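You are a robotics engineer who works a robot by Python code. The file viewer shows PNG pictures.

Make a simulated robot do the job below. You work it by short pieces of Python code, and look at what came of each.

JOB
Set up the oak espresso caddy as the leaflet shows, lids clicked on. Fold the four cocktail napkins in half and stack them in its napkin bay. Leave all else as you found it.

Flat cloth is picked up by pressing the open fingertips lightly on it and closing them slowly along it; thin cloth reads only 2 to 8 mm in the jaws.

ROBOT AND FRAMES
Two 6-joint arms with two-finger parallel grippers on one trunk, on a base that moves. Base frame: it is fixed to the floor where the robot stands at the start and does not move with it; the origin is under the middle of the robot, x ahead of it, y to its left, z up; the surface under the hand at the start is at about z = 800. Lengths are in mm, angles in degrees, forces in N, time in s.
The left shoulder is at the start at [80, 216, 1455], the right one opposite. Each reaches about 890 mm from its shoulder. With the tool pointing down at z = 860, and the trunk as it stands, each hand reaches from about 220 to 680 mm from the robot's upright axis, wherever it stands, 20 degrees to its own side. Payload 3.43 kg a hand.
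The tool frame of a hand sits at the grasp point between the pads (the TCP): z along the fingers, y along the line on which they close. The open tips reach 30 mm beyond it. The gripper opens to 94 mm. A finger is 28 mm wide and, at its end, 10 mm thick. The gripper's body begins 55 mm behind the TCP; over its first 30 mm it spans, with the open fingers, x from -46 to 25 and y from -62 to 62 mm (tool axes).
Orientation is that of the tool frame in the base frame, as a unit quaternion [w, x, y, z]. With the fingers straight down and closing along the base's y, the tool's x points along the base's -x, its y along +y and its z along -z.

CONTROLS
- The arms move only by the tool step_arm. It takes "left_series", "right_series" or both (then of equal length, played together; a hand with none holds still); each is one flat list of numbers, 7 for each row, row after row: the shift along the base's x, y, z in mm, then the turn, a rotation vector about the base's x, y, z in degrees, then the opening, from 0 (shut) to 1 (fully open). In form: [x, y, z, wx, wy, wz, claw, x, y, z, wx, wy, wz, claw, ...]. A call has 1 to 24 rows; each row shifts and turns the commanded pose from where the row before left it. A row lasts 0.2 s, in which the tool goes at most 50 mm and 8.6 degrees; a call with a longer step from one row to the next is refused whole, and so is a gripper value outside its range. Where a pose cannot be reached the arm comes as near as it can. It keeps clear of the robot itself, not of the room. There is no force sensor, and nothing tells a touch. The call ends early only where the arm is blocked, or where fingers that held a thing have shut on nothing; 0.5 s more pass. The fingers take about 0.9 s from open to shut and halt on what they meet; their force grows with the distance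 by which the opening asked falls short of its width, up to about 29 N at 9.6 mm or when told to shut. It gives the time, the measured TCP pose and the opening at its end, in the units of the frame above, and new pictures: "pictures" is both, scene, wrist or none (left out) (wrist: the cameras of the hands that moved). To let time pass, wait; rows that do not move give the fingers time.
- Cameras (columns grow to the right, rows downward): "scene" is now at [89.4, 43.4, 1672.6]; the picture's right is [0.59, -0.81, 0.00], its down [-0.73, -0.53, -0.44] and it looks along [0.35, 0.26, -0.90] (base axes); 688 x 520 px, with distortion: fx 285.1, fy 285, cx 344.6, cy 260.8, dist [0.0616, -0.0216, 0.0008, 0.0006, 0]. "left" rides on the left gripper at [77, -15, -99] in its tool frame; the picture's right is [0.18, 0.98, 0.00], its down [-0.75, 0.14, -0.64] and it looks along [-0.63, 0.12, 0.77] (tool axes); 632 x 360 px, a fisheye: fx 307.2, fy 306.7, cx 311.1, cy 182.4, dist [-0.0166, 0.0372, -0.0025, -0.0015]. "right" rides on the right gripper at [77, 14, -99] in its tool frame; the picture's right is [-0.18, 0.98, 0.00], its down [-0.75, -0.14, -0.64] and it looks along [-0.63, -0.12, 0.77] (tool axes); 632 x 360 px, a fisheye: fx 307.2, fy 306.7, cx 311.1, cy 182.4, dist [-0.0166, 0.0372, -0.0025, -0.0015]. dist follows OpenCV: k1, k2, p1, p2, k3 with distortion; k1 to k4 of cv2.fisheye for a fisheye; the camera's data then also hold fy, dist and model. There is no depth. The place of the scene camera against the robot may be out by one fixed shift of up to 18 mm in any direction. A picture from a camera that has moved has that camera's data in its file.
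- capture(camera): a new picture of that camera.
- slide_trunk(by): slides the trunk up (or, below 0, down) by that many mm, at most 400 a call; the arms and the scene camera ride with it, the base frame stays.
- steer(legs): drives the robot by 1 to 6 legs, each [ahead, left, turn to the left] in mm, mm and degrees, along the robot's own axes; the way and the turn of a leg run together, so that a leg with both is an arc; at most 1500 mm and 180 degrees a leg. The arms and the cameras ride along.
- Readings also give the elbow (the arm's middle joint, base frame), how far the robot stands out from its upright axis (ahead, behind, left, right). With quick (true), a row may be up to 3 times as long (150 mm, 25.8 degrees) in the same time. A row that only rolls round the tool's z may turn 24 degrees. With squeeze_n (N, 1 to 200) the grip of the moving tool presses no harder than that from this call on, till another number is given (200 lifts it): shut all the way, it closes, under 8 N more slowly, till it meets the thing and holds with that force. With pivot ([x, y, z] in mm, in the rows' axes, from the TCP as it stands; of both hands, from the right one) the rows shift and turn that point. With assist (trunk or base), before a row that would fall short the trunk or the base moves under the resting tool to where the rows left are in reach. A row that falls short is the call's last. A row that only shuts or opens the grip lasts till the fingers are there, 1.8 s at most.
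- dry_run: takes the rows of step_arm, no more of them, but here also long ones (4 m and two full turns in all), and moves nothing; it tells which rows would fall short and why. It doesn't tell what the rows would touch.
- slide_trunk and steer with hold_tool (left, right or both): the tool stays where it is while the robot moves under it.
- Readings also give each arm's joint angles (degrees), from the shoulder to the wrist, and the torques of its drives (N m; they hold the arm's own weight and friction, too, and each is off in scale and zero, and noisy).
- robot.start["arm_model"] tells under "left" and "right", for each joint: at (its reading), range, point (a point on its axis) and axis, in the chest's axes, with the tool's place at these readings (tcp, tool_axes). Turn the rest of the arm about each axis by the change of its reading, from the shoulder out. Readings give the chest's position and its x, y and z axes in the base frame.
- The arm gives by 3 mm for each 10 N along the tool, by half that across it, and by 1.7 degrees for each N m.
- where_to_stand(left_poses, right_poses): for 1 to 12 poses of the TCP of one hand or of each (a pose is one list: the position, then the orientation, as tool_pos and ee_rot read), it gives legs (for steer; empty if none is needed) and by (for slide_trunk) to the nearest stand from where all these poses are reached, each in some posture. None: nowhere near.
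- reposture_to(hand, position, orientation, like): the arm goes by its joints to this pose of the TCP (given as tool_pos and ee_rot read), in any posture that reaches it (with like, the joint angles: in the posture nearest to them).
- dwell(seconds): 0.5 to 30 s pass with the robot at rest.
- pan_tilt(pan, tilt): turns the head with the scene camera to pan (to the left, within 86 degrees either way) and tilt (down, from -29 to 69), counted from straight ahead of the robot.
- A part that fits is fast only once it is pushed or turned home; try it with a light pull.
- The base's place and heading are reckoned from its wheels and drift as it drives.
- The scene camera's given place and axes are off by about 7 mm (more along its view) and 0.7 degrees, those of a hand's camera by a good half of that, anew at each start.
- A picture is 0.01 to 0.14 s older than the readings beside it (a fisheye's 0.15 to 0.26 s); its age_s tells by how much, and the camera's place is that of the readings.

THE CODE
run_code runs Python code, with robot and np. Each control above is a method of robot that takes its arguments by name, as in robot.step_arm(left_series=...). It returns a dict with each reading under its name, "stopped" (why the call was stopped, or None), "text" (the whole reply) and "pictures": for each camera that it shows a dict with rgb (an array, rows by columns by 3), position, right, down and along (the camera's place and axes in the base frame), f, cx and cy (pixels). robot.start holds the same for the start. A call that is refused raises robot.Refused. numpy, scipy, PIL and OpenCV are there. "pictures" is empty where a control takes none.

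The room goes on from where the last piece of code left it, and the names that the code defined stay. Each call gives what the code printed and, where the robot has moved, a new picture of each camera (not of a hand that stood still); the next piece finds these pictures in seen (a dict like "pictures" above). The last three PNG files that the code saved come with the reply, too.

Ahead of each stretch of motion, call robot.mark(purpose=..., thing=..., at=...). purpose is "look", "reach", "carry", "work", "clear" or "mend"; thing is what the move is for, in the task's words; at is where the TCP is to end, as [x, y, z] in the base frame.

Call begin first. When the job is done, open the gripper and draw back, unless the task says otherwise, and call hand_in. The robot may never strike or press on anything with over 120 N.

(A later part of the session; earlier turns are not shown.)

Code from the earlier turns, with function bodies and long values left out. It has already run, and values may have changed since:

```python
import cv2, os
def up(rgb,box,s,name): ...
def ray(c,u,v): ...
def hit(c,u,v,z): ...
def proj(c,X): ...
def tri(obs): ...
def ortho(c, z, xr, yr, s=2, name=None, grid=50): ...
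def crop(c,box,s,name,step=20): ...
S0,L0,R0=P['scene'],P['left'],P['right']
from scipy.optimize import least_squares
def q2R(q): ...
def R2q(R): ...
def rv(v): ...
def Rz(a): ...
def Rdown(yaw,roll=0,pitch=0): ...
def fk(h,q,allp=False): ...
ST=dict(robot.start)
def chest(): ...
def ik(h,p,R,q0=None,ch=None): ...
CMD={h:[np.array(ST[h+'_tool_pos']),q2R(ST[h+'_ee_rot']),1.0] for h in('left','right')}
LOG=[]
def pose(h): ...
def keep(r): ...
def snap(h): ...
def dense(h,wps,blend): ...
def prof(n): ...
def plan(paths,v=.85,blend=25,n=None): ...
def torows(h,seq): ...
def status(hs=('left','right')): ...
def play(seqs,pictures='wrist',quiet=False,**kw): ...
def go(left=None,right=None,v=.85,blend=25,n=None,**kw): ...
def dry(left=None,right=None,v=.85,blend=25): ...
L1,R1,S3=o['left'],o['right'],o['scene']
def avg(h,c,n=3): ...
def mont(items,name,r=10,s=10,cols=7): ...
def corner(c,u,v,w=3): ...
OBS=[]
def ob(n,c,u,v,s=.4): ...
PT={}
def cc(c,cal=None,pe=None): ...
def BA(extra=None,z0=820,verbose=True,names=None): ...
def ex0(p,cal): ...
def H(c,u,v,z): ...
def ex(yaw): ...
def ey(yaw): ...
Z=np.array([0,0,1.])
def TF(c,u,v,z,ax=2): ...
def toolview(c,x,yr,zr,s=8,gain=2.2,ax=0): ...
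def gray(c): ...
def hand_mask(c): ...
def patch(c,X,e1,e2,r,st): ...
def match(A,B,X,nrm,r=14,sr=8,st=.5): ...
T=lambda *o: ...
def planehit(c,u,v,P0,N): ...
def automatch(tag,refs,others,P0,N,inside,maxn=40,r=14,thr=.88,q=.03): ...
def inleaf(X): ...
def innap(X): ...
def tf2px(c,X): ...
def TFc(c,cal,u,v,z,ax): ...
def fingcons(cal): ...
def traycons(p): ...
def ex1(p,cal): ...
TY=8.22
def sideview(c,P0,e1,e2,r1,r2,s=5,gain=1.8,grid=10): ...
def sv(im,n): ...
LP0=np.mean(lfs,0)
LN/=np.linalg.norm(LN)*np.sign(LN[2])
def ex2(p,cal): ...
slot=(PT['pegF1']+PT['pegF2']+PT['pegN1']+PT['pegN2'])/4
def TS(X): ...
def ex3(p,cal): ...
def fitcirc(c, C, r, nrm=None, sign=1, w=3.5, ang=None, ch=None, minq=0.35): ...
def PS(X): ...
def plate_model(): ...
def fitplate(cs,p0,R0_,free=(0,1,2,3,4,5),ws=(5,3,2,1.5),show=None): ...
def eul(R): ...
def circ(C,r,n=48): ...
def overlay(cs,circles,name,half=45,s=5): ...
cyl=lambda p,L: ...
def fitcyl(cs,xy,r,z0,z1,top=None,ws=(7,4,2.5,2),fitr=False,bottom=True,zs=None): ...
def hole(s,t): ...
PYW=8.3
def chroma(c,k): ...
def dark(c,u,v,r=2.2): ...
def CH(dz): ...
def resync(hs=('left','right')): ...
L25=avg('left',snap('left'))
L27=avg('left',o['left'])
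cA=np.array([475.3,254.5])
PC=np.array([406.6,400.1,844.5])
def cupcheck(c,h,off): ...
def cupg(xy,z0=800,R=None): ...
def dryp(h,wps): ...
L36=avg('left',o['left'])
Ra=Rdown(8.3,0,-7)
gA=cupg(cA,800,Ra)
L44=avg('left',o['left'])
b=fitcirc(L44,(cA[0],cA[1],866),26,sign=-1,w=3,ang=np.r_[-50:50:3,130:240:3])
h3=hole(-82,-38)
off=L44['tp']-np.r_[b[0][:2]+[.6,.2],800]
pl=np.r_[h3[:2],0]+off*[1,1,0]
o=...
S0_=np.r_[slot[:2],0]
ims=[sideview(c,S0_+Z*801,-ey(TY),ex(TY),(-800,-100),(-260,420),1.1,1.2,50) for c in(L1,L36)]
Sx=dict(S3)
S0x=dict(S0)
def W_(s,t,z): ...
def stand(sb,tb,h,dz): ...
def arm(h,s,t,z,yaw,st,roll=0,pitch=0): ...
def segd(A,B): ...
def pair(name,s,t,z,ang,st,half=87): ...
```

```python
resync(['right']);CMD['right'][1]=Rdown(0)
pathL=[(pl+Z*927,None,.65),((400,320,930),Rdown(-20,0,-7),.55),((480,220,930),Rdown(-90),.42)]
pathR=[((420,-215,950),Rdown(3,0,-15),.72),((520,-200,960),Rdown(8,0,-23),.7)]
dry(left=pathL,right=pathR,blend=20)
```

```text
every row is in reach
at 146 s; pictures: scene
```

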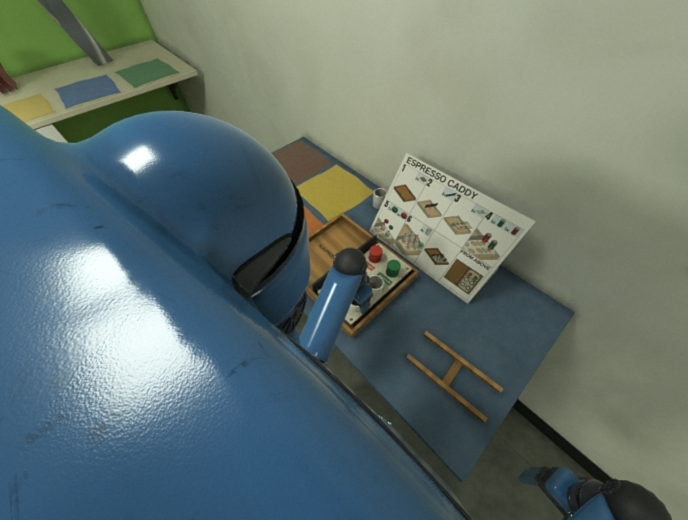

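```python
robot.mark(purpose="clear",thing="espresso cup",at=[480,220,930])
o=go(left=pathL,right=pathR,blend=15,pictures='both');S6=o['scene']
if not ST['stopped'] and ST['left_tool_pos'][2]>925 and ST['right_tool_pos'][2]>950:
    robot.mark(purpose="reach",thing="espresso cup",at=[676,670,872])
    r=robot.steer(legs=[[0,0,7.3],[14,634,0]]);o=keep(r);print(r['text']);S7=o['scene']
    print(TS(ST['chest position']))
```

```text
left [479.8 219.9 929.5] err [-0.2 -0.1 -0.5] rot err [-0.1  0.1 -0. ] gap 41.4 q [0.7, 9.6, 0.0, 105.5, 0.1, -115.1, -90.6]
right [ 519.8 -199.3  960.2] err [-0.2  0.7  0.2] rot err [ 0.2  0.  -0.1] gap 67.4 q [-0.7, 4.5, 0.0, 114.7, 3.0, -96.4, -6.2]
t: 154.2
left_tool_pos: [378.5, 922.6, 929.8]
left_ee_rot: [0.001, 0.661, 0.751, -0.001]
left_finger_gap: 41.4
left_joint angles: [0.7, 9.5, 0.0, 105.5, 0.2, -115.1, -90.5]
left_joint torques: [-0.14, 10.59, 0.36, 6.86, 0.11, -0.07, -0.05]
left_elbow: [78.0, 882.0, 1034.0]
right_tool_pos: [471.0, 511.5, 959.7]
right_ee_rot: [0.197, -0.128, 0.971, 0.029]
right_finger_gap: 67.4
right_joint angles: [-0.7, 4.5, 0.0, 114.7, 3.0, -96.3, -6.2]
right_joint torques: [0.11, 10.2, 0.19, 6.21, 0.14, 0.5, 0.04]
right_elbow: [101.0, 450.0, 1026.0]
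trunk travel left (down, up): [-716.0, 124.0]
robot x, y, heading: [-70.9, 644.4, 7.2]
stands out: [550.0, 350.0, 350.0, 340.0]
chest position: [-69.7, 643.6, 1384.7]
chest axes: [[0.992, 0.1259, 0.0001], [-0.1259, 0.992, 0.001], [0.0, -0.001, 1.0]]
head pan, tilt: [54.9, 55.0]
[-436.   218.7 1384.7]
at 154 s; pictures: scene, right, left
```

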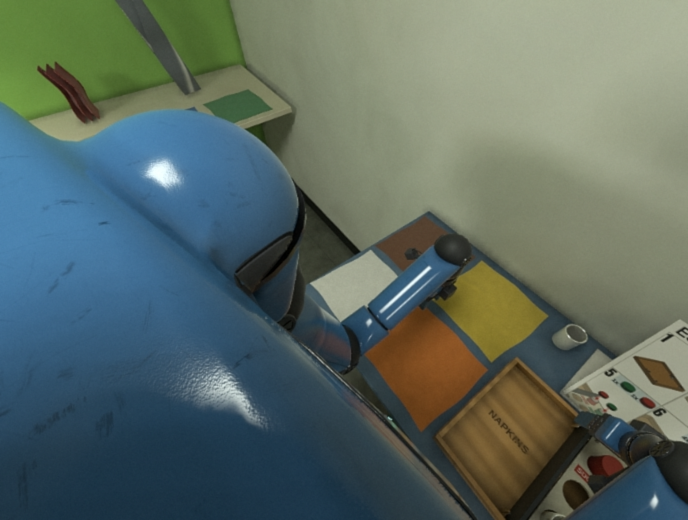

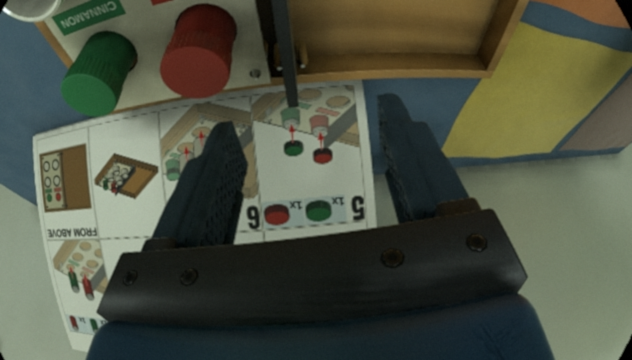

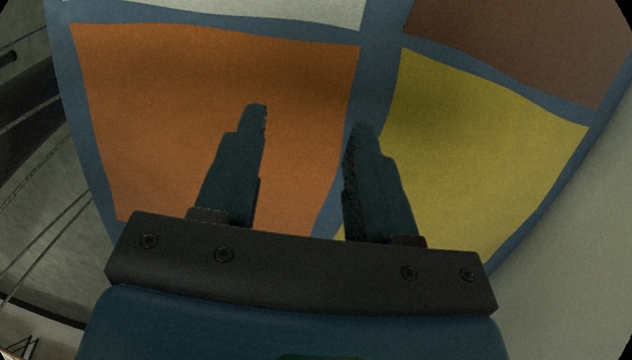

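```python
for h in('left','right'): CMD[h][0],CMD[h][1]=pose(h)
robot.mark(purpose="look",thing="napkins and napkin bay",at=list(pose('right')[0]))
S8=keep(robot.pan_tilt(pan=8,tilt=62))['scene']
R10=avg('right',snap('right'));R10['gap']=67.4;L46=avg('left',snap('left'));L46['gap']=41.4
def lfmatch(B,dxy=(0,0)):
    out=[]
    for n in [k for k in PT if k[:2]=='lf']:
        o=[a for a in OBS if a[0]==n][0]
        m=match(LOG[o[1]],B,PT[n],LN,r=13,sr=14)
        if m and m[1]>.85: out.append((PT[n],m[0]))
    return out
def reloc(cs_obs):
    c0=np.r_[slot[:2],0]
    def f(x): return np.concatenate([proj(cc(c),Rz(x[2])@(X-c0)+c0+[x[0],x[1],x[3]])[0]-px for c,X,px in cs_obs]+[[x[3]/2]])
    s=least_squares(f,np.zeros(4),loss='soft_l1');print('shift',s.x.round(2),'rms',np.sqrt(np.mean(s.fun**2)).round(2),len(cs_obs));return s.x
mm=lfmatch(R10)
obs=[(R10,X,px) for X,px in mm]
x=reloc(obs)
crop(R10,(40,0,340,130),5,'a.png',10)
```

```text
shift [-1.1  5.6 -0.1  0.2] rms 0.27 26
at 156 s; pictures: scene, a.png
```

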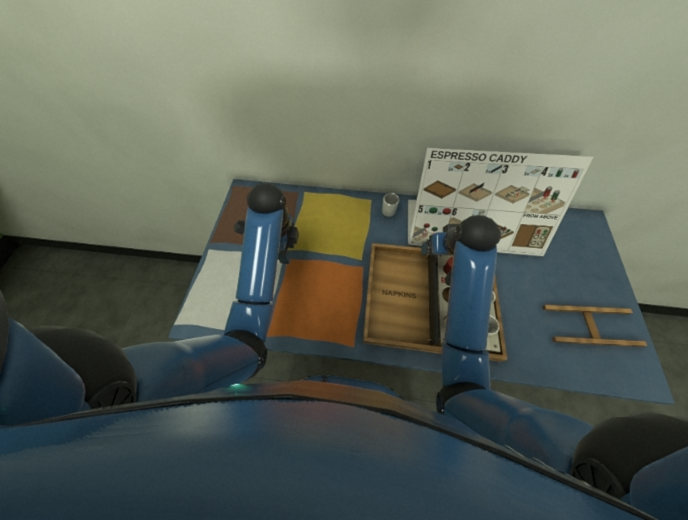

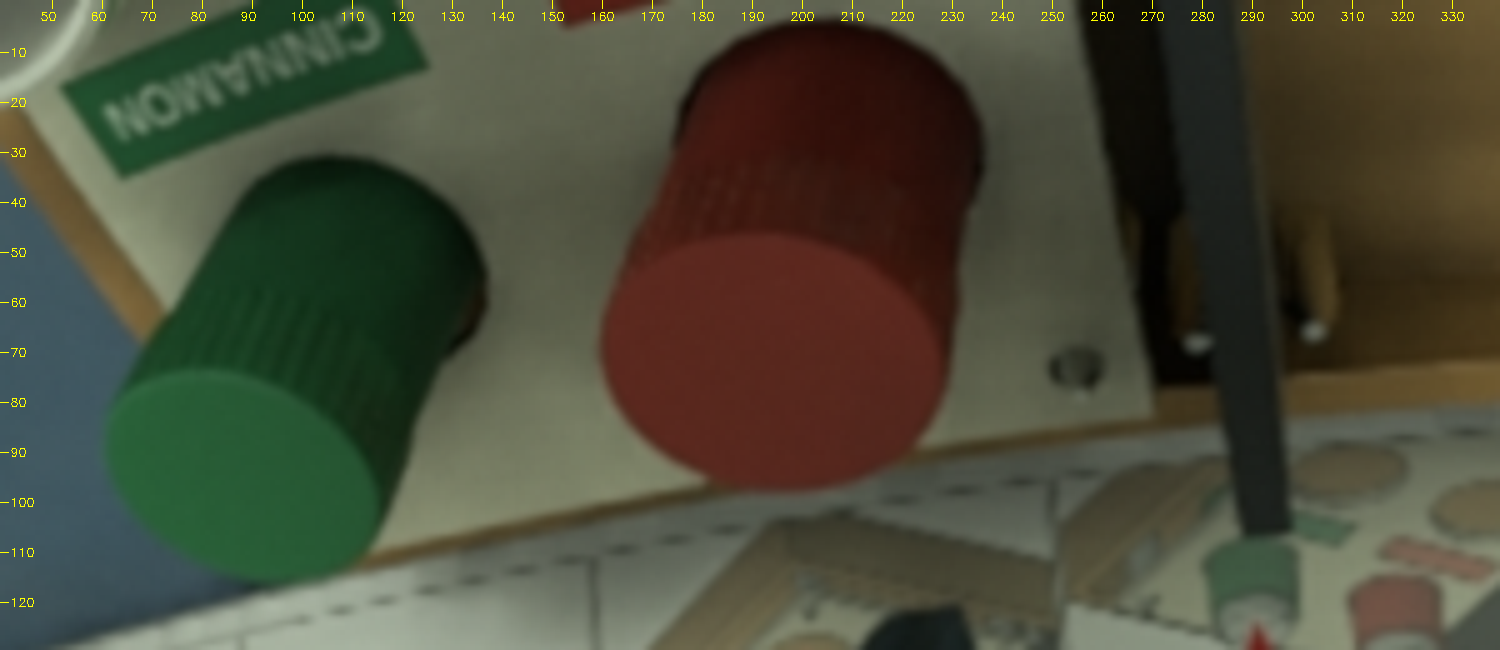

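```python
def apply_shift(x):
    global slot,TY,PC,PYW,LP0,LN
    c0=np.r_[slot[:2],0];F=lambda X:Rz(x[2])@(X-c0)+c0+[x[0],x[1],0]
    for k in PT: PTN[k]=F(PTN[k])
    PC=F(PC);slot=F(slot);TY+=x[2];PYW+=x[2]
PTN={k:v.copy() for k,v in PT.items()};slot0=slot.copy();TY0=TY
x=reloc(obs+[(R10,PT['pegF1'],np.array([279,68.2])),(R10,PT['pegF2'],np.array([302.4,65.8]))]*3)
apply_shift(x)
print(TS(H(R10,279,68.2,838.3)),TS(H(R10,302.4,65.8,838.3)),TS(H(R10,64,35.3,844.5)))
print('scene: cupD',TS(hit(S8,391,198.5,866)),'tray far-left corner',TS(hit(S8,372.5,244,833)),'near-left',TS(hit(S8,363.5,341,833)))
Rd=Rdown(TY+8,0,-23);cD=W_(311,139,0)[:2]
for dz in(-95,-105,-115): print(dz,ik('right',cupg(cD,800,Rd),Rd,ch=(chest()[0]+Z*(dz+70),chest()[1])))
pre=cupg(cD,800,Rd)-ex(TY+8)*45+Z*85
print(ik('right',pre,Rd));dry(right=[(pre,Rd,.7)])
```

```text
shift [-0.3  5.6 -0.2 -0. ] rms 0.38 32
[131.5  -9.2 838.3] [131.4   8.9 838.3] [  54.3 -157.2  844.5]
scene: cupD [310.4 150.1 866. ] tray far-left corner [147.7 194.9 833. ] near-left [-156.2  194.3  833. ]
-95 (array([-13.4,  46.8,   0. ,  35.5,  -2.1, -59.5,   5.3]), 0.0)
-105 (array([-13.4,  46. ,   0. ,  39. ,  -2. , -62.1,   5.2]), 0.0)
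-115 (array([-13.4,  45.4,   0. ,  42. ,  -2. , -64.5,   5.1]), 0.0)
(array([-13.7,  34.8,   0. ,  68.5,  -2. , -80.4,   4.9]), 0.0)
every row is in reach
at 156 s; pictures: scene
```

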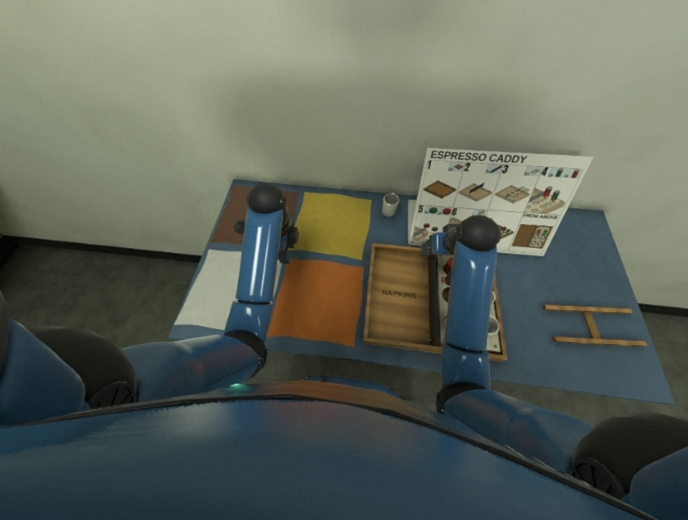

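```python
Rd=Rdown(TY+8,0,-20);pre=cupg(cD,800,Rd)-ex(TY+8)*22+Z*82
robot.mark(purpose="reach",thing="espresso cup",at=list(cupg(cD,800,Rd)))
go(right=[(W_(170,115,960),Rd,.7),(pre,Rd,.7)],pictures=None,v=.7)
keep(robot.slide_trunk(by=-40));resync();status()
R11=avg('right',snap('right'));R11['gap']=ST['right_finger_gap']
b=fitcirc(R11,(cD[0],cD[1],866),26,sign=-1,w=5);a=fitcyl([R11],cD,25.6,800,866,ws=(6,3,2),zs=(803,850));print(b,a,cD)
sv(overlay([R11],cyl(b[0],[(800,25),(866,26)]),None),'a.png')
```

```text
right [654.5 669.3 954.2] err [-0.1  0.8  0.2] rot err [-0.1 -0.1 -0.2] gap 67.4 q [-13.6, 41.6, 0.0, 56.6, -1.8, -78.1, 5.0]
left [378.1 923.6 889.9] err [0. 0. 0.] rot err [0. 0. 0.] gap 41.4 q [0.7, 9.5, 0.0, 105.7, 0.2, -115.2, -90.5]
right [654.2 669.3 914.7] err [0. 0. 0.] rot err [-0.1 -0.2 -0.2] gap 67.4 q [-13.6, 41.5, 0.0, 56.7, -1.8, -78.1, 5.0]
(array([684. , 673.3, 866. ]), np.float64(26.585851122648723), 46, 0.17618029447544004) (array([686.1, 673.5,  25.6]), 46, 0.45) [681.3 676.2]
at 159 s; pictures: scene, right, left, a.png
```

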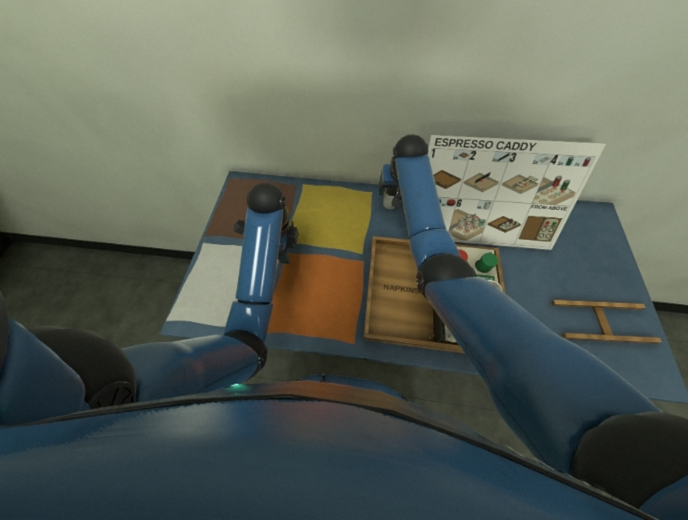

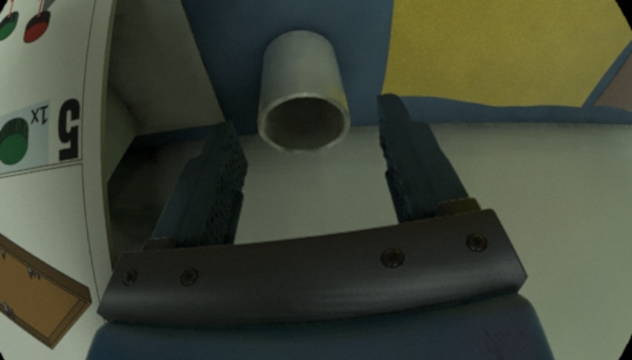

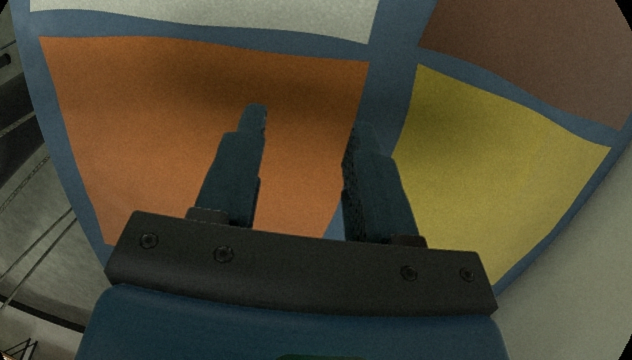

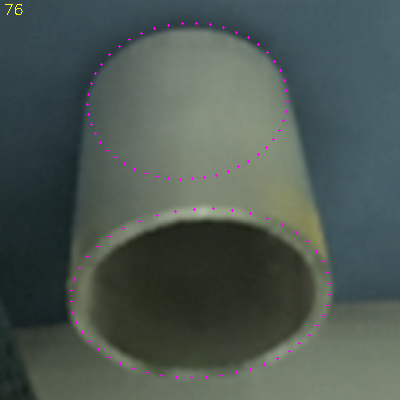

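```python
cD=np.array([684.3,673.3]);gD=cupg(cD,800,Rd)
go(right=[(gD+Z*18-ex(TY+8)*4,Rd,.7),(gD,Rd,.7)],n=6,blend=10,pictures=None)
o=go(right=[(None,None,0)],n=1,pictures='wrist');R12=avg('right',o['right']);R12['gap']=ST['right_finger_gap']
b=fitcirc(R12,(cD[0],cD[1],866),26,sign=-1,w=3,ang=np.r_[-35:65:3,145:255:3]);print(b)
offT=R12['tR'].T@(R12['tp']-np.r_[b[0][:2]+[.6,.2],800])
Re=Rdown(TY,0,-20);off=Re@offT;h4=hole(0,38);pl=np.r_[h4[:2],0]+off*[1,1,0];print(off)
path=[(W_(200,130,918),Rd,0),(W_(20,70,965),Rdown(TY+3,0,-20),0),(pl+Z*963,Re,0),(pl+Z*(off[2]+854),Re,0)]
robot.mark(purpose="carry",thing="espresso cup",at=[pl[0],pl[1],off[2]+812])
o=go(right=[(gD+Z*16-ex(TY)*3,None,0)],n=4,pictures=None)
dry(right=path,v=.5,blend=20)
```

```text
right [678.5 671.4 871.2] err [-0.2 -0.3 -0.8] rot err [-0.1 -0.2 -0.2] gap 67.4 q [-13.0, 49.6, 0.0, 33.6, -1.8, -63.1, 4.9]
right [679.  671.7 871.5] err [ 0.3  0.  -0.5] rot err [-0.  -0.1  0.2] gap 50.4 q [-12.9, 50.0, 0.0, 32.9, -1.7, -62.8, 4.5]
(array([684.5, 672.3, 866. ]), np.float64(25.684640347689797), 21, 0.12716858442865941)
[-6.   0.  71.5]
right [675.6 671.3 887.5] err [-0.1  0.  -0.5] rot err [-0.  -0.1  0.2] gap 50.4 q [-13.0, 47.4, 0.0, 40.9, -1.6, -68.2, 4.4]
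every row is in reach
at 163 s; pictures: scene, right
```

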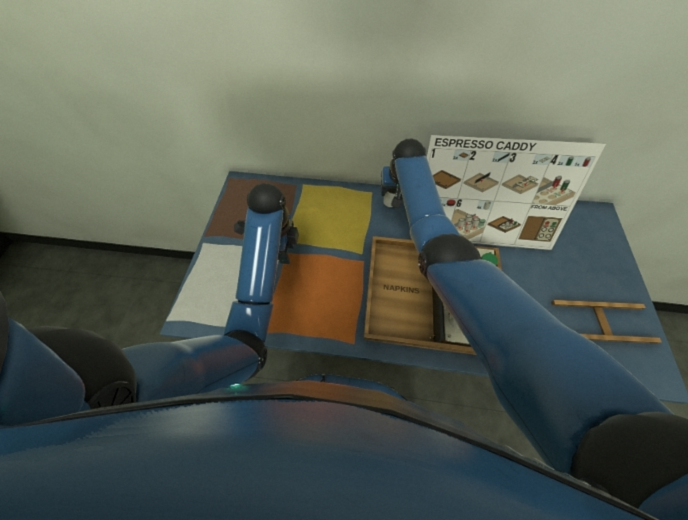

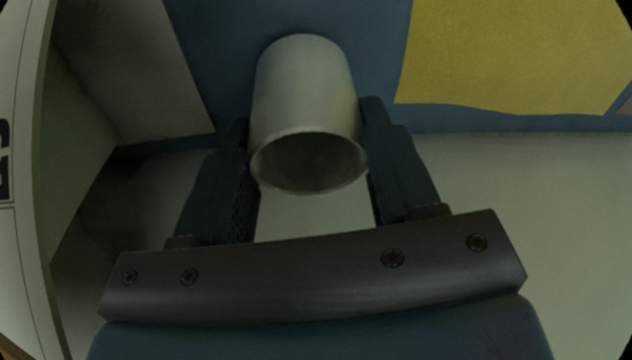

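```python
o=go(right=path,v=.52,blend=20)
R13=avg('right',o['right']);R13['gap']=ST['right_finger_gap']
if ST['right_finger_gap']>45: print(cupcheck(R13,h4,off))
```

```text
STOPPED stopped in row 6 (right hand): the held thing left the tool; the commanded pose is now the measured one t: 164.6
left_tool_pos: [377.7, 923.5, 889.7]
left_ee_rot: [0.001, 0.661, 0.751, -0.001]
left_finger_gap: 41.4
left_joint angles: [0.7, 9.5, 0.0, 105.6, 0.2, -115.1, -90.5]
left_joint torques: [-0.17, 10.37, 0.27, 6.97, 0.14, -0.04, -0.02]
left_elbow: [78.1, 882.0, 994.0]
right_tool_pos: [575.9, 650.5, 917.7]
right_ee_rot: [0.173, -0.139, 0.975, 0.024]
right_finger_gap: 18.3
right_joint angles: [-14.7, 26.9, 0.0, 82.7, -2.0, -89.6, 5.4]
right_joint torques: [-0.2, 17.72, -0.07, 6.43, 0.06, 0.28, 0.04]
right_elbow: [219.0, 515.0, 1039.0]
right joints allow a turn about the tool's z of: [160.0, -170.0]
trunk travel left (down, up): [-676.0, 164.0]
robot x, y, heading: [-70.9, 644.6, 7.2]
stands out: [670.0, 350.0, 350.0, 340.0]
chest position: [-70.3, 644.8, 1344.8]
chest axes: [[0.992, 0.126, 0.0004], [-0.126, 0.992, 0.0002], [-0.0004, -0.0002, 1.0]]
head pan, tilt: [8.1, 62.0]
stopped in row 6 (right hand): the held thing left the tool; the commanded pose is now the measured one
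right [575.9 650.5 917.7] err [0. 0. 0.] rot err [0. 0. 0.] gap 18.3 q [-14.7, 26.9, 0.0, 82.7, -2.0, -89.6, 5.4]
at 165 s; pictures: scene, right
```

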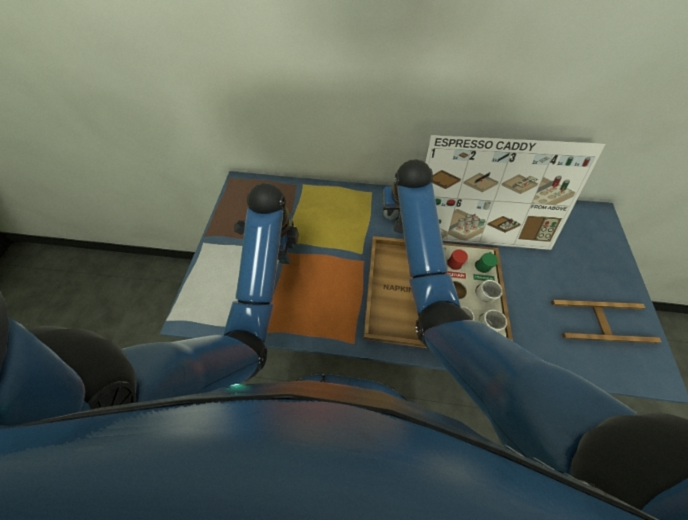

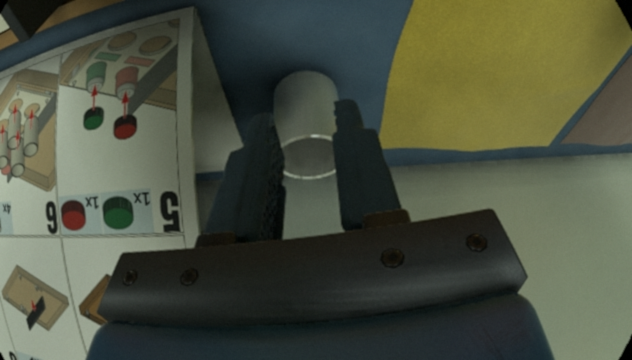

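```python
R14=avg('right',snap('right'));R14['gap']=0
keep(robot.dwell(seconds=.5));status(['right']);resync(['right']);R14=avg('right',snap('right'));R14['gap']=ST['right_finger_gap']
crop(R14,(230,40,400,220),5,'a.png',10)
Rx=o['right'];Rx['gap']=0;Rx['mask']=np.zeros((360,632),np.uint8)
x=H(Rx,308,156.5,866);print(x,fitcirc(Rx,x,26,sign=-1,w=4,ang=np.r_[-35:65:3,150:245:3]))
R14['mask']=np.zeros((360,632),np.uint8);print(fitcirc(R14,(x[0],x[1],801),24.3,sign=-1,w=5,ang=np.r_[145:250:3]))
```

```text
right [575.9 650.5 917.3] err [ 0.   0.  -0.4] rot err [0. 0. 0.] gap 0.0 q [-14.7, 26.8, 0.0, 82.8, -2.0, -89.6, 5.4]
[640.2 660.9 866. ] (array([642.4, 662.6, 866. ]), np.float64(26.320739908836263), 55, 0.2676012713585081)
(array([643.5, 662.7, 801. ]), np.float64(23.997074025360956), 35, 0.20890582460713603)
at 165 s; pictures: scene, right, a.png
```

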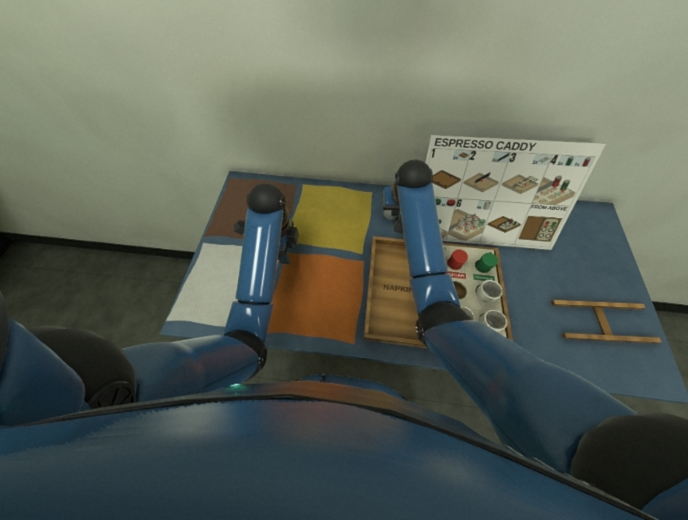

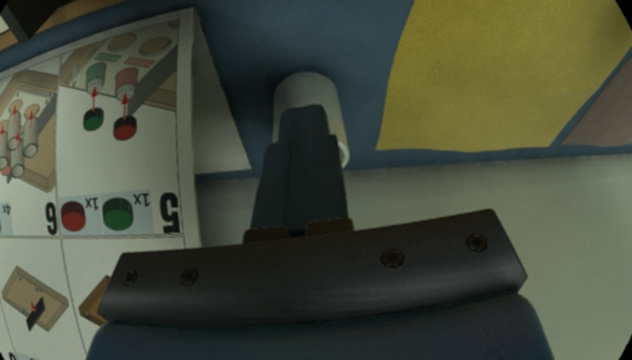

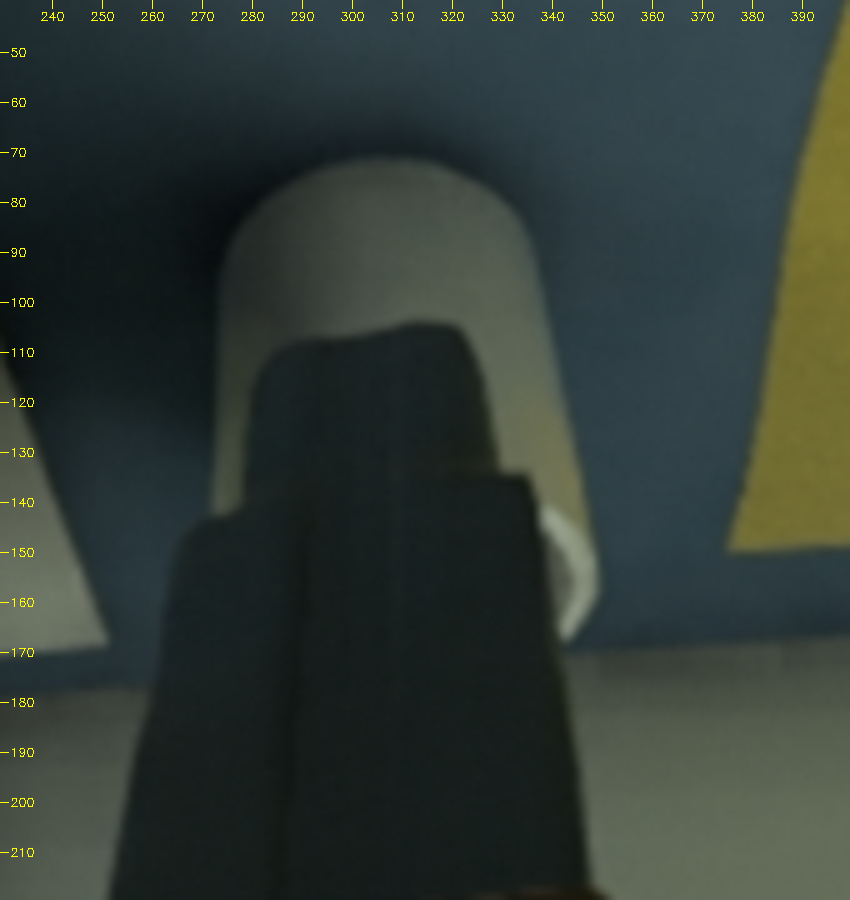

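```python
cD=np.array([642.8,662.7]);Rd=Rdown(TY+6,0,-12);gD=cupg(cD,800,Rd)+Z*.3
robot.mark(purpose="mend",thing="espresso cup",at=list(gD))
s=plan({'right':[(gD+Z*42-ex(TY)*6,Rd,.7),(gD,Rd,.7)]},n=10,blend=12)
s['right']=[(p,R,.7) for p,R,g in s['right']]
play(s,pictures=None)
o=go(right=[(None,None,0)],n=1,pictures='wrist');R15=avg('right',o['right']);R15['gap']=ST['right_finger_gap']
b=fitcirc(R15,(cD[0],cD[1],866),26,sign=-1,w=3,ang=np.r_[-35:65:3,145:255:3]);print(b)
offT=R15['tR'].T@(R15['tp']-np.r_[b[0][:2]+[.6,.2],800])
Re=Rdown(TY,0,-12);off=Re@offT;pl=np.r_[h4[:2],0]+off*[1,1,0];print(off)
robot.mark(purpose="carry",thing="espresso cup",at=[pl[0],pl[1],off[2]+812])
keep(robot.slide_trunk(by=45));resync();status()
R16=avg('right',snap('right'))
sv(np.hstack([cv2.resize(c['rgb'][10:230,220:400],None,fx=3,fy=3,interpolation=cv2.INTER_CUBIC) for c in(R15,R16)]),'a.png')
path=[(W_(60,90,935),Rd,0),(W_(0,45,958),Re,0),(pl+Z*958,Re,0),(pl+Z*(off[2]+854),Re,0)]
dry(right=path,v=.5,blend=18)
```

```text
right [639.6 662.5 872.5] err [ 0.2  0.7 -0.4] rot err [-0.2 -0.1 -0.2] gap 65.3 q [-13.4, 45.0, 0.0, 44.2, -1.6, -77.3, 7.0]
right [640.  662.5 872.8] err [ 0.6  0.7 -0.1] rot err [-0.1 -0.  -0.2] gap 50.4 q [-13.4, 45.2, 0.0, 43.9, -1.5, -77.2, 7.0]
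(array([642.5, 663. , 866. ]), np.float64(26.374342187477243), 36, 0.0717887881728938)
[-3.1 -0.5 72.8]
left [378.8 923.7 933.8] err [0. 0. 0.] rot err [-0.1  0.1 -0. ] gap 41.4 q [0.7, 9.5, 0.0, 105.6, 0.2, -115.1, -90.5]
right [640.3 662.4 916.6] err [0. 0. 0.] rot err [-0.1 -0.  -0.2] gap 50.4 q [-13.4, 45.0, 0.0, 44.1, -1.6, -77.2, 7.0]
every row is in reach
at 170 s; pictures: scene, right, left, a.png
```

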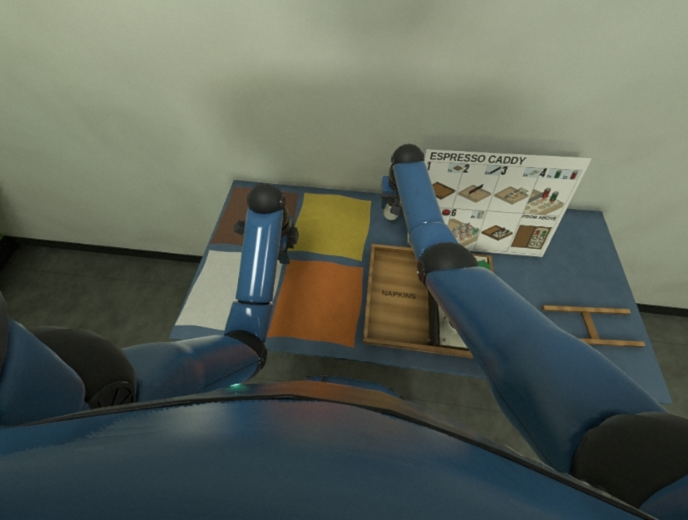

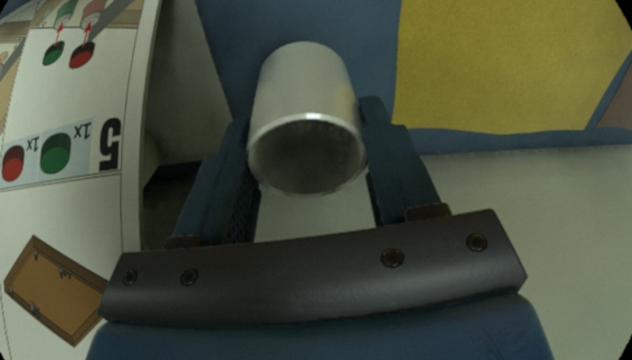

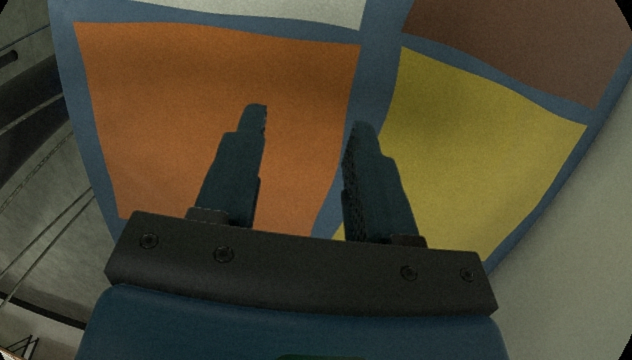

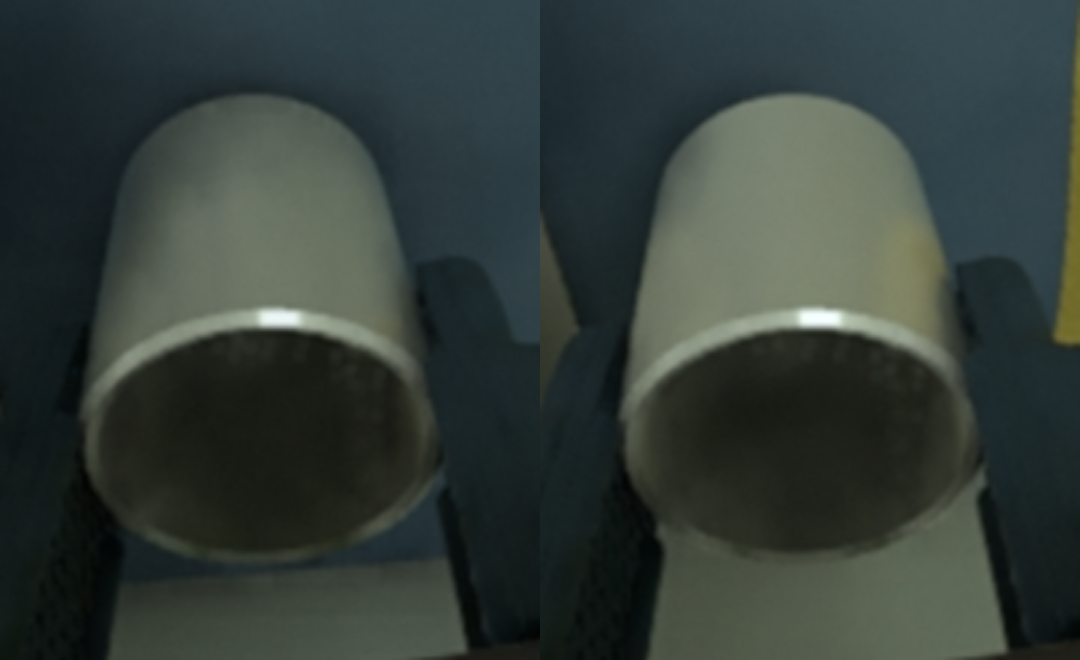

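```python
def ease(paths,n,blend=20):
    D={h:dense(h,w,blend) for h,w in paths.items()};u=np.arange(1,n+1)/n;s=.85*(1-np.cos(np.pi*u))/2+.15*u
    return {h:[d[0](x*d[1]) for x in s] for h,d in D.items()}
o=play(ease({'right':path},24,18))
R17=avg('right',o['right']);R17['gap']=ST['right_finger_gap']
if ST['right_finger_gap']>45: print(cupcheck(R17,h4,off))
```

```text
right [397.4 442.5 927.7] err [-0.1 -0.3  0.9] rot err [ 0.2 -0.1  0.2] gap 50.4 q [8.2, -3.5, 0.0, 118.8, 2.2, -103.4, -8.5]
cup [400.5 443.  854.9] seen [402.  442.8] 25.8 34 hole [400.6 443.3 844.5] seen [399.3 442.5] 27.0 37
[-2.7 -0.3]
at 175 s; pictures: scene, right, a.png
```

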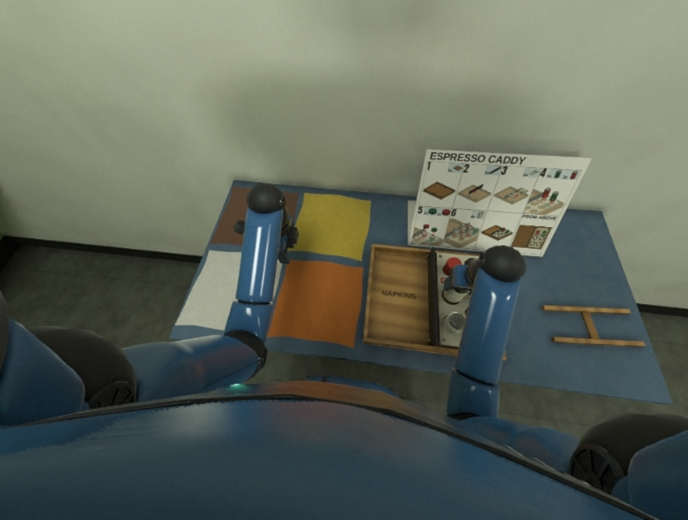

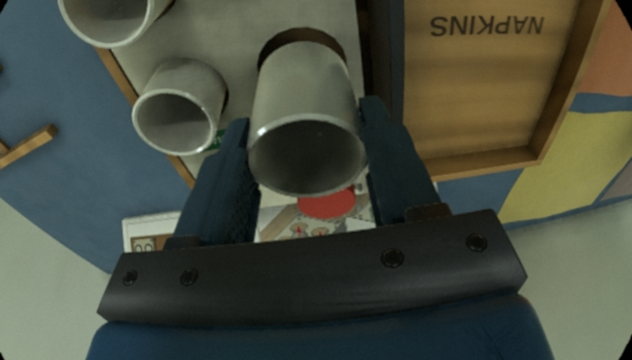

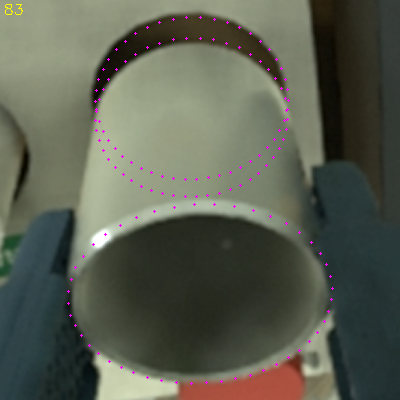

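```python
pl=pl+[-1.3,0,0]
go(right=[(pl+Z*(off[2]+848),None,0),(pl+Z*(off[2]+810.8),None,0)],n=7,blend=3,pictures=None);print(ST['right_joint torques'])
if ST['right_tool_pos'][2]<off[2]+814:
    robot.mark(purpose="clear",thing="espresso cup",at=[pl[0],pl[1],930])
    go(right=[(None,None,.65)],n=1,pictures=None)
def savg(n=5):
    c=snap('scene');ims=[c['rgb'].astype(np.float32)]+[robot.capture(camera='scene')['pictures']['scene']['rgb'].astype(np.float32) for i in range(n)]
    c['rgb']=np.clip(np.mean(ims,0)+.5,0,255).astype(np.uint8);return c
S9=savg();L47=avg('left',snap('left'));L47['gap']=41.4
def top(c,z,sr,tr,s=2,gain=1.3,grid=20): return sideview(c,W_(0,0,z),-ey(TY),ex(TY),(-tr[1],-tr[0]),sr,s,gain,grid)
sv(top(S9,801,(-220,410),(0,760),2,1.3,50),'a.png');sv(top(L47,801,(-220,410),(180,560),2,1.6,50),'b.png')
```

```text
right [395.5 442.4 884.8] err [-0.7 -0.4  1.2] rot err [ 0.2 -0.2  0.2] gap 50.4 q [8.3, -5.5, 0.0, 113.0, 2.1, -95.5, -8.8]
[-0.27, 7.46, -0.1, 6.61, 0.03, 0.13, 0.02]
right [395.7 442.5 884.5] err [-0.5 -0.3  0.9] rot err [ 0.2 -0.1 -0.3] gap 61.3 q [8.2, -5.5, 0.0, 112.9, 2.0, -95.4, -8.3]
at 177 s; pictures: scene, right, a.png, b.png
```

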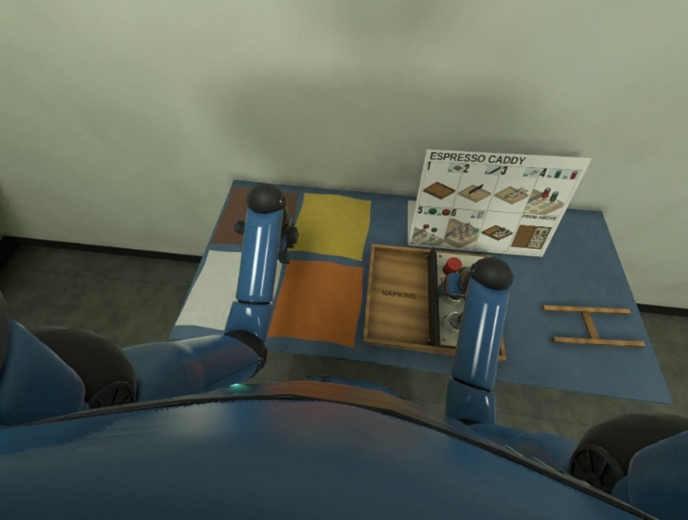

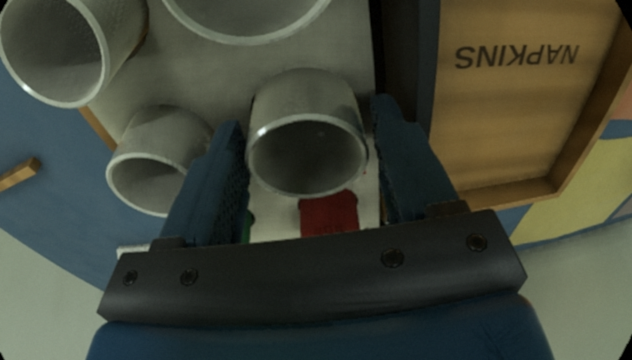

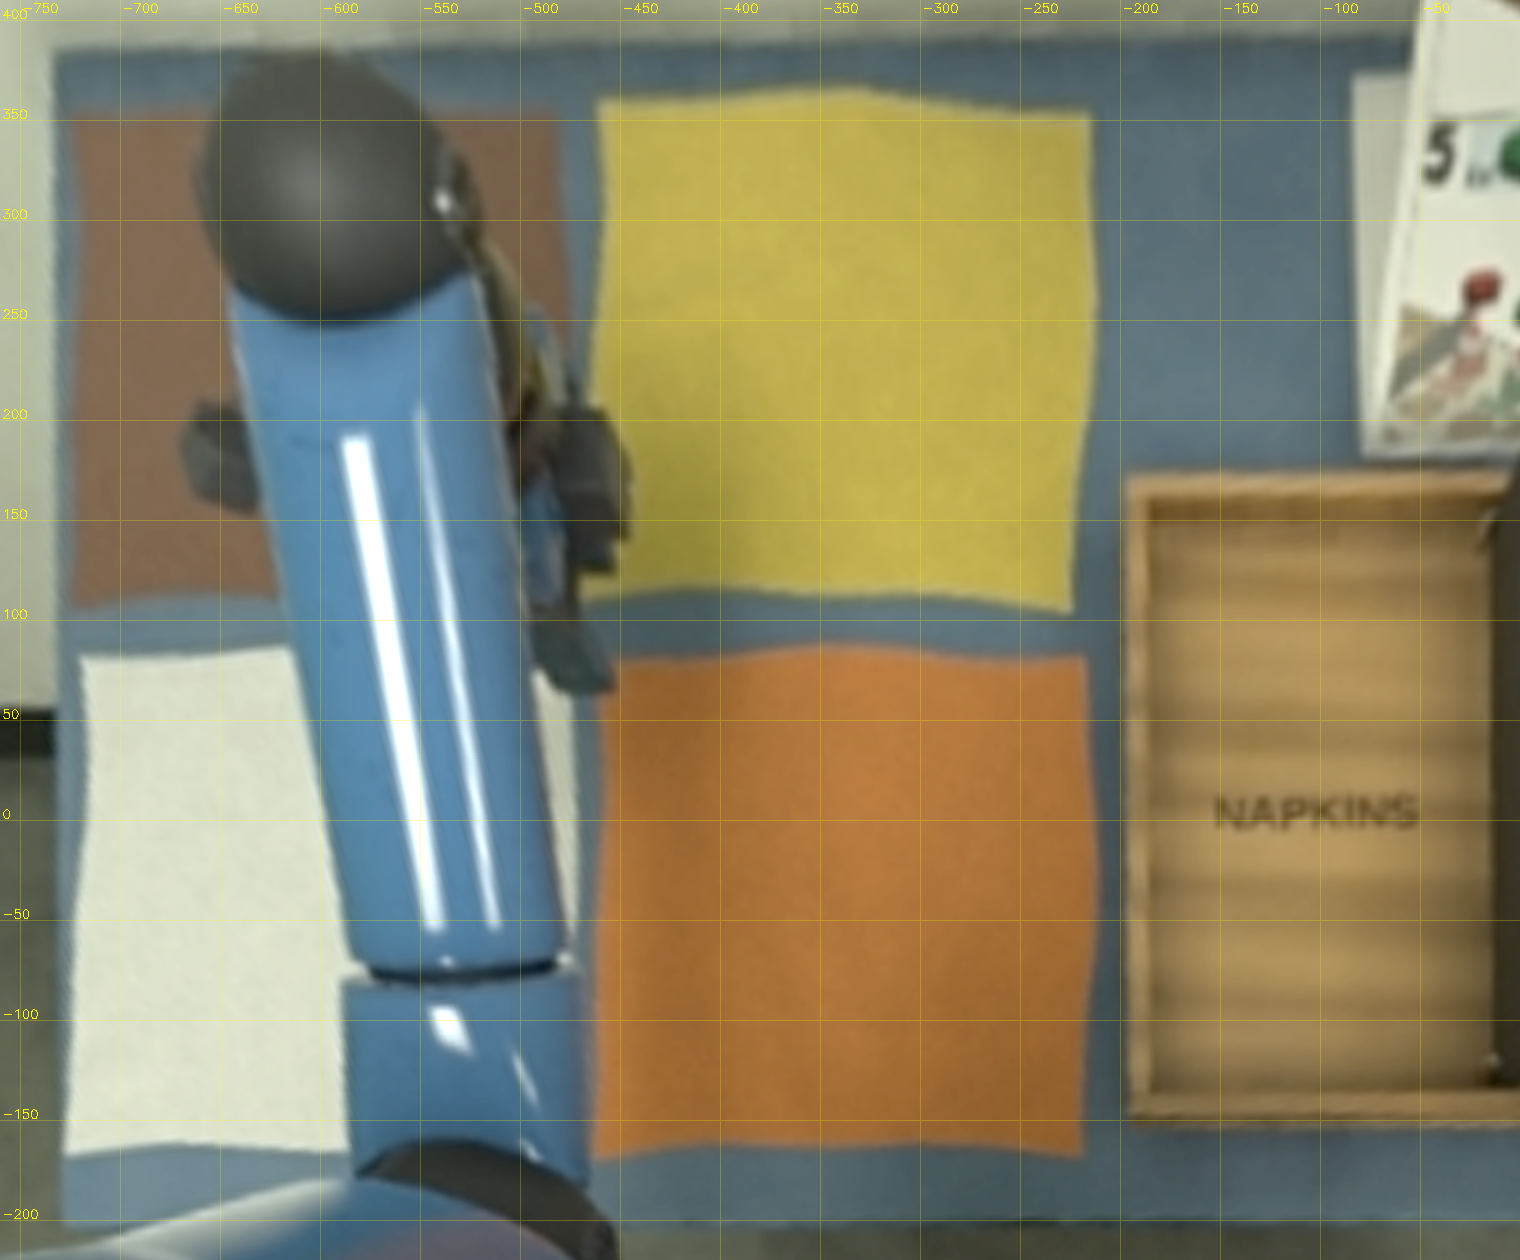

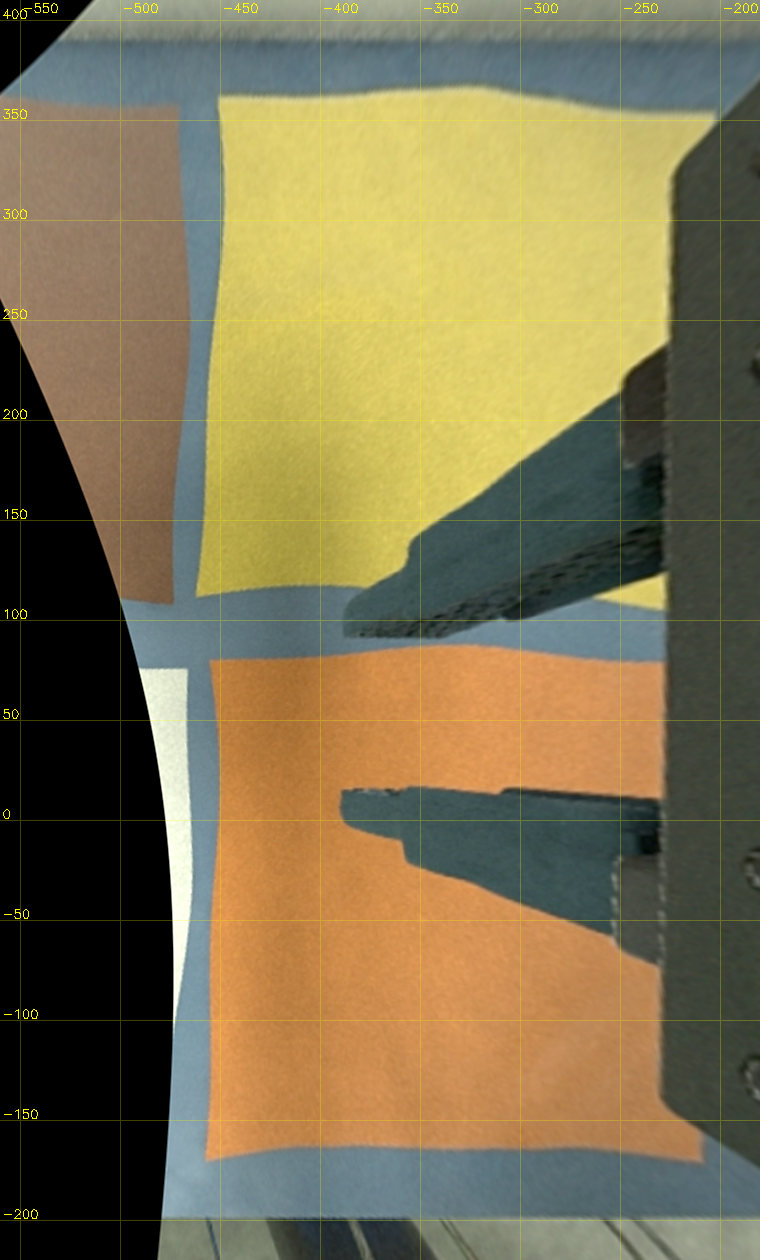

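```python
def hands(s,t,z,ang,half=87,g=None,rollL=0,rollR=0):
    u=np.array([np.cos(np.radians(ang)),np.sin(np.radians(ang))])*half
    tilt=lambda a: rv(ex(TY+ang)*a)
    return ((W_(s+u[0],t+u[1],z),tilt(rollL)@Rdown(TY+ang-180),g),(W_(s-u[0],t-u[1],z),tilt(rollR)@Rdown(TY+ang),g))
GO=.40
l1,r1=hands(-41.7,330,842,89.6,g=GO)
robot.mark(purpose="reach",thing="orange napkin",at=list(r1[0]-Z*12))
pathR=[(pl+Z*928,None,.65),(W_(-20,90,930),Rdown(TY+45,0,-5),.5),(r1[0]+Z*55,r1[1],GO),r1]
pathL=[(l1[0]+Z*50,l1[1],GO),l1]
dry(left=pathL,right=pathR,blend=20)
o=go(left=pathL,right=pathR,blend=20)
L48=avg('left',o['left']);R18=avg('right',o['right']);L48['gap']=R18['gap']=38
sv(np.hstack([top(c,801,(-200,110),(190,470),2.5,1.6,20) for c in(L48,R18)]),'a.png')
```

```text
every row is in reach
left [293.  902.8 842.2] err [-0.9  0.5  0.2] rot err [-0.2 -0.   0.2] gap 38.4 q [-1.0, -6.9, 0.0, 107.5, 0.1, -100.6, -88.4]
right [316.6 730.  842.7] err [-0.4  0.2  0.7] rot err [ 0.   0.  -0.2] gap 38.2 q [-38.7, 7.3, 0.0, 91.7, 0.0, -99.0, -51.5]
at 181 s; pictures: scene, right, left, a.png
```

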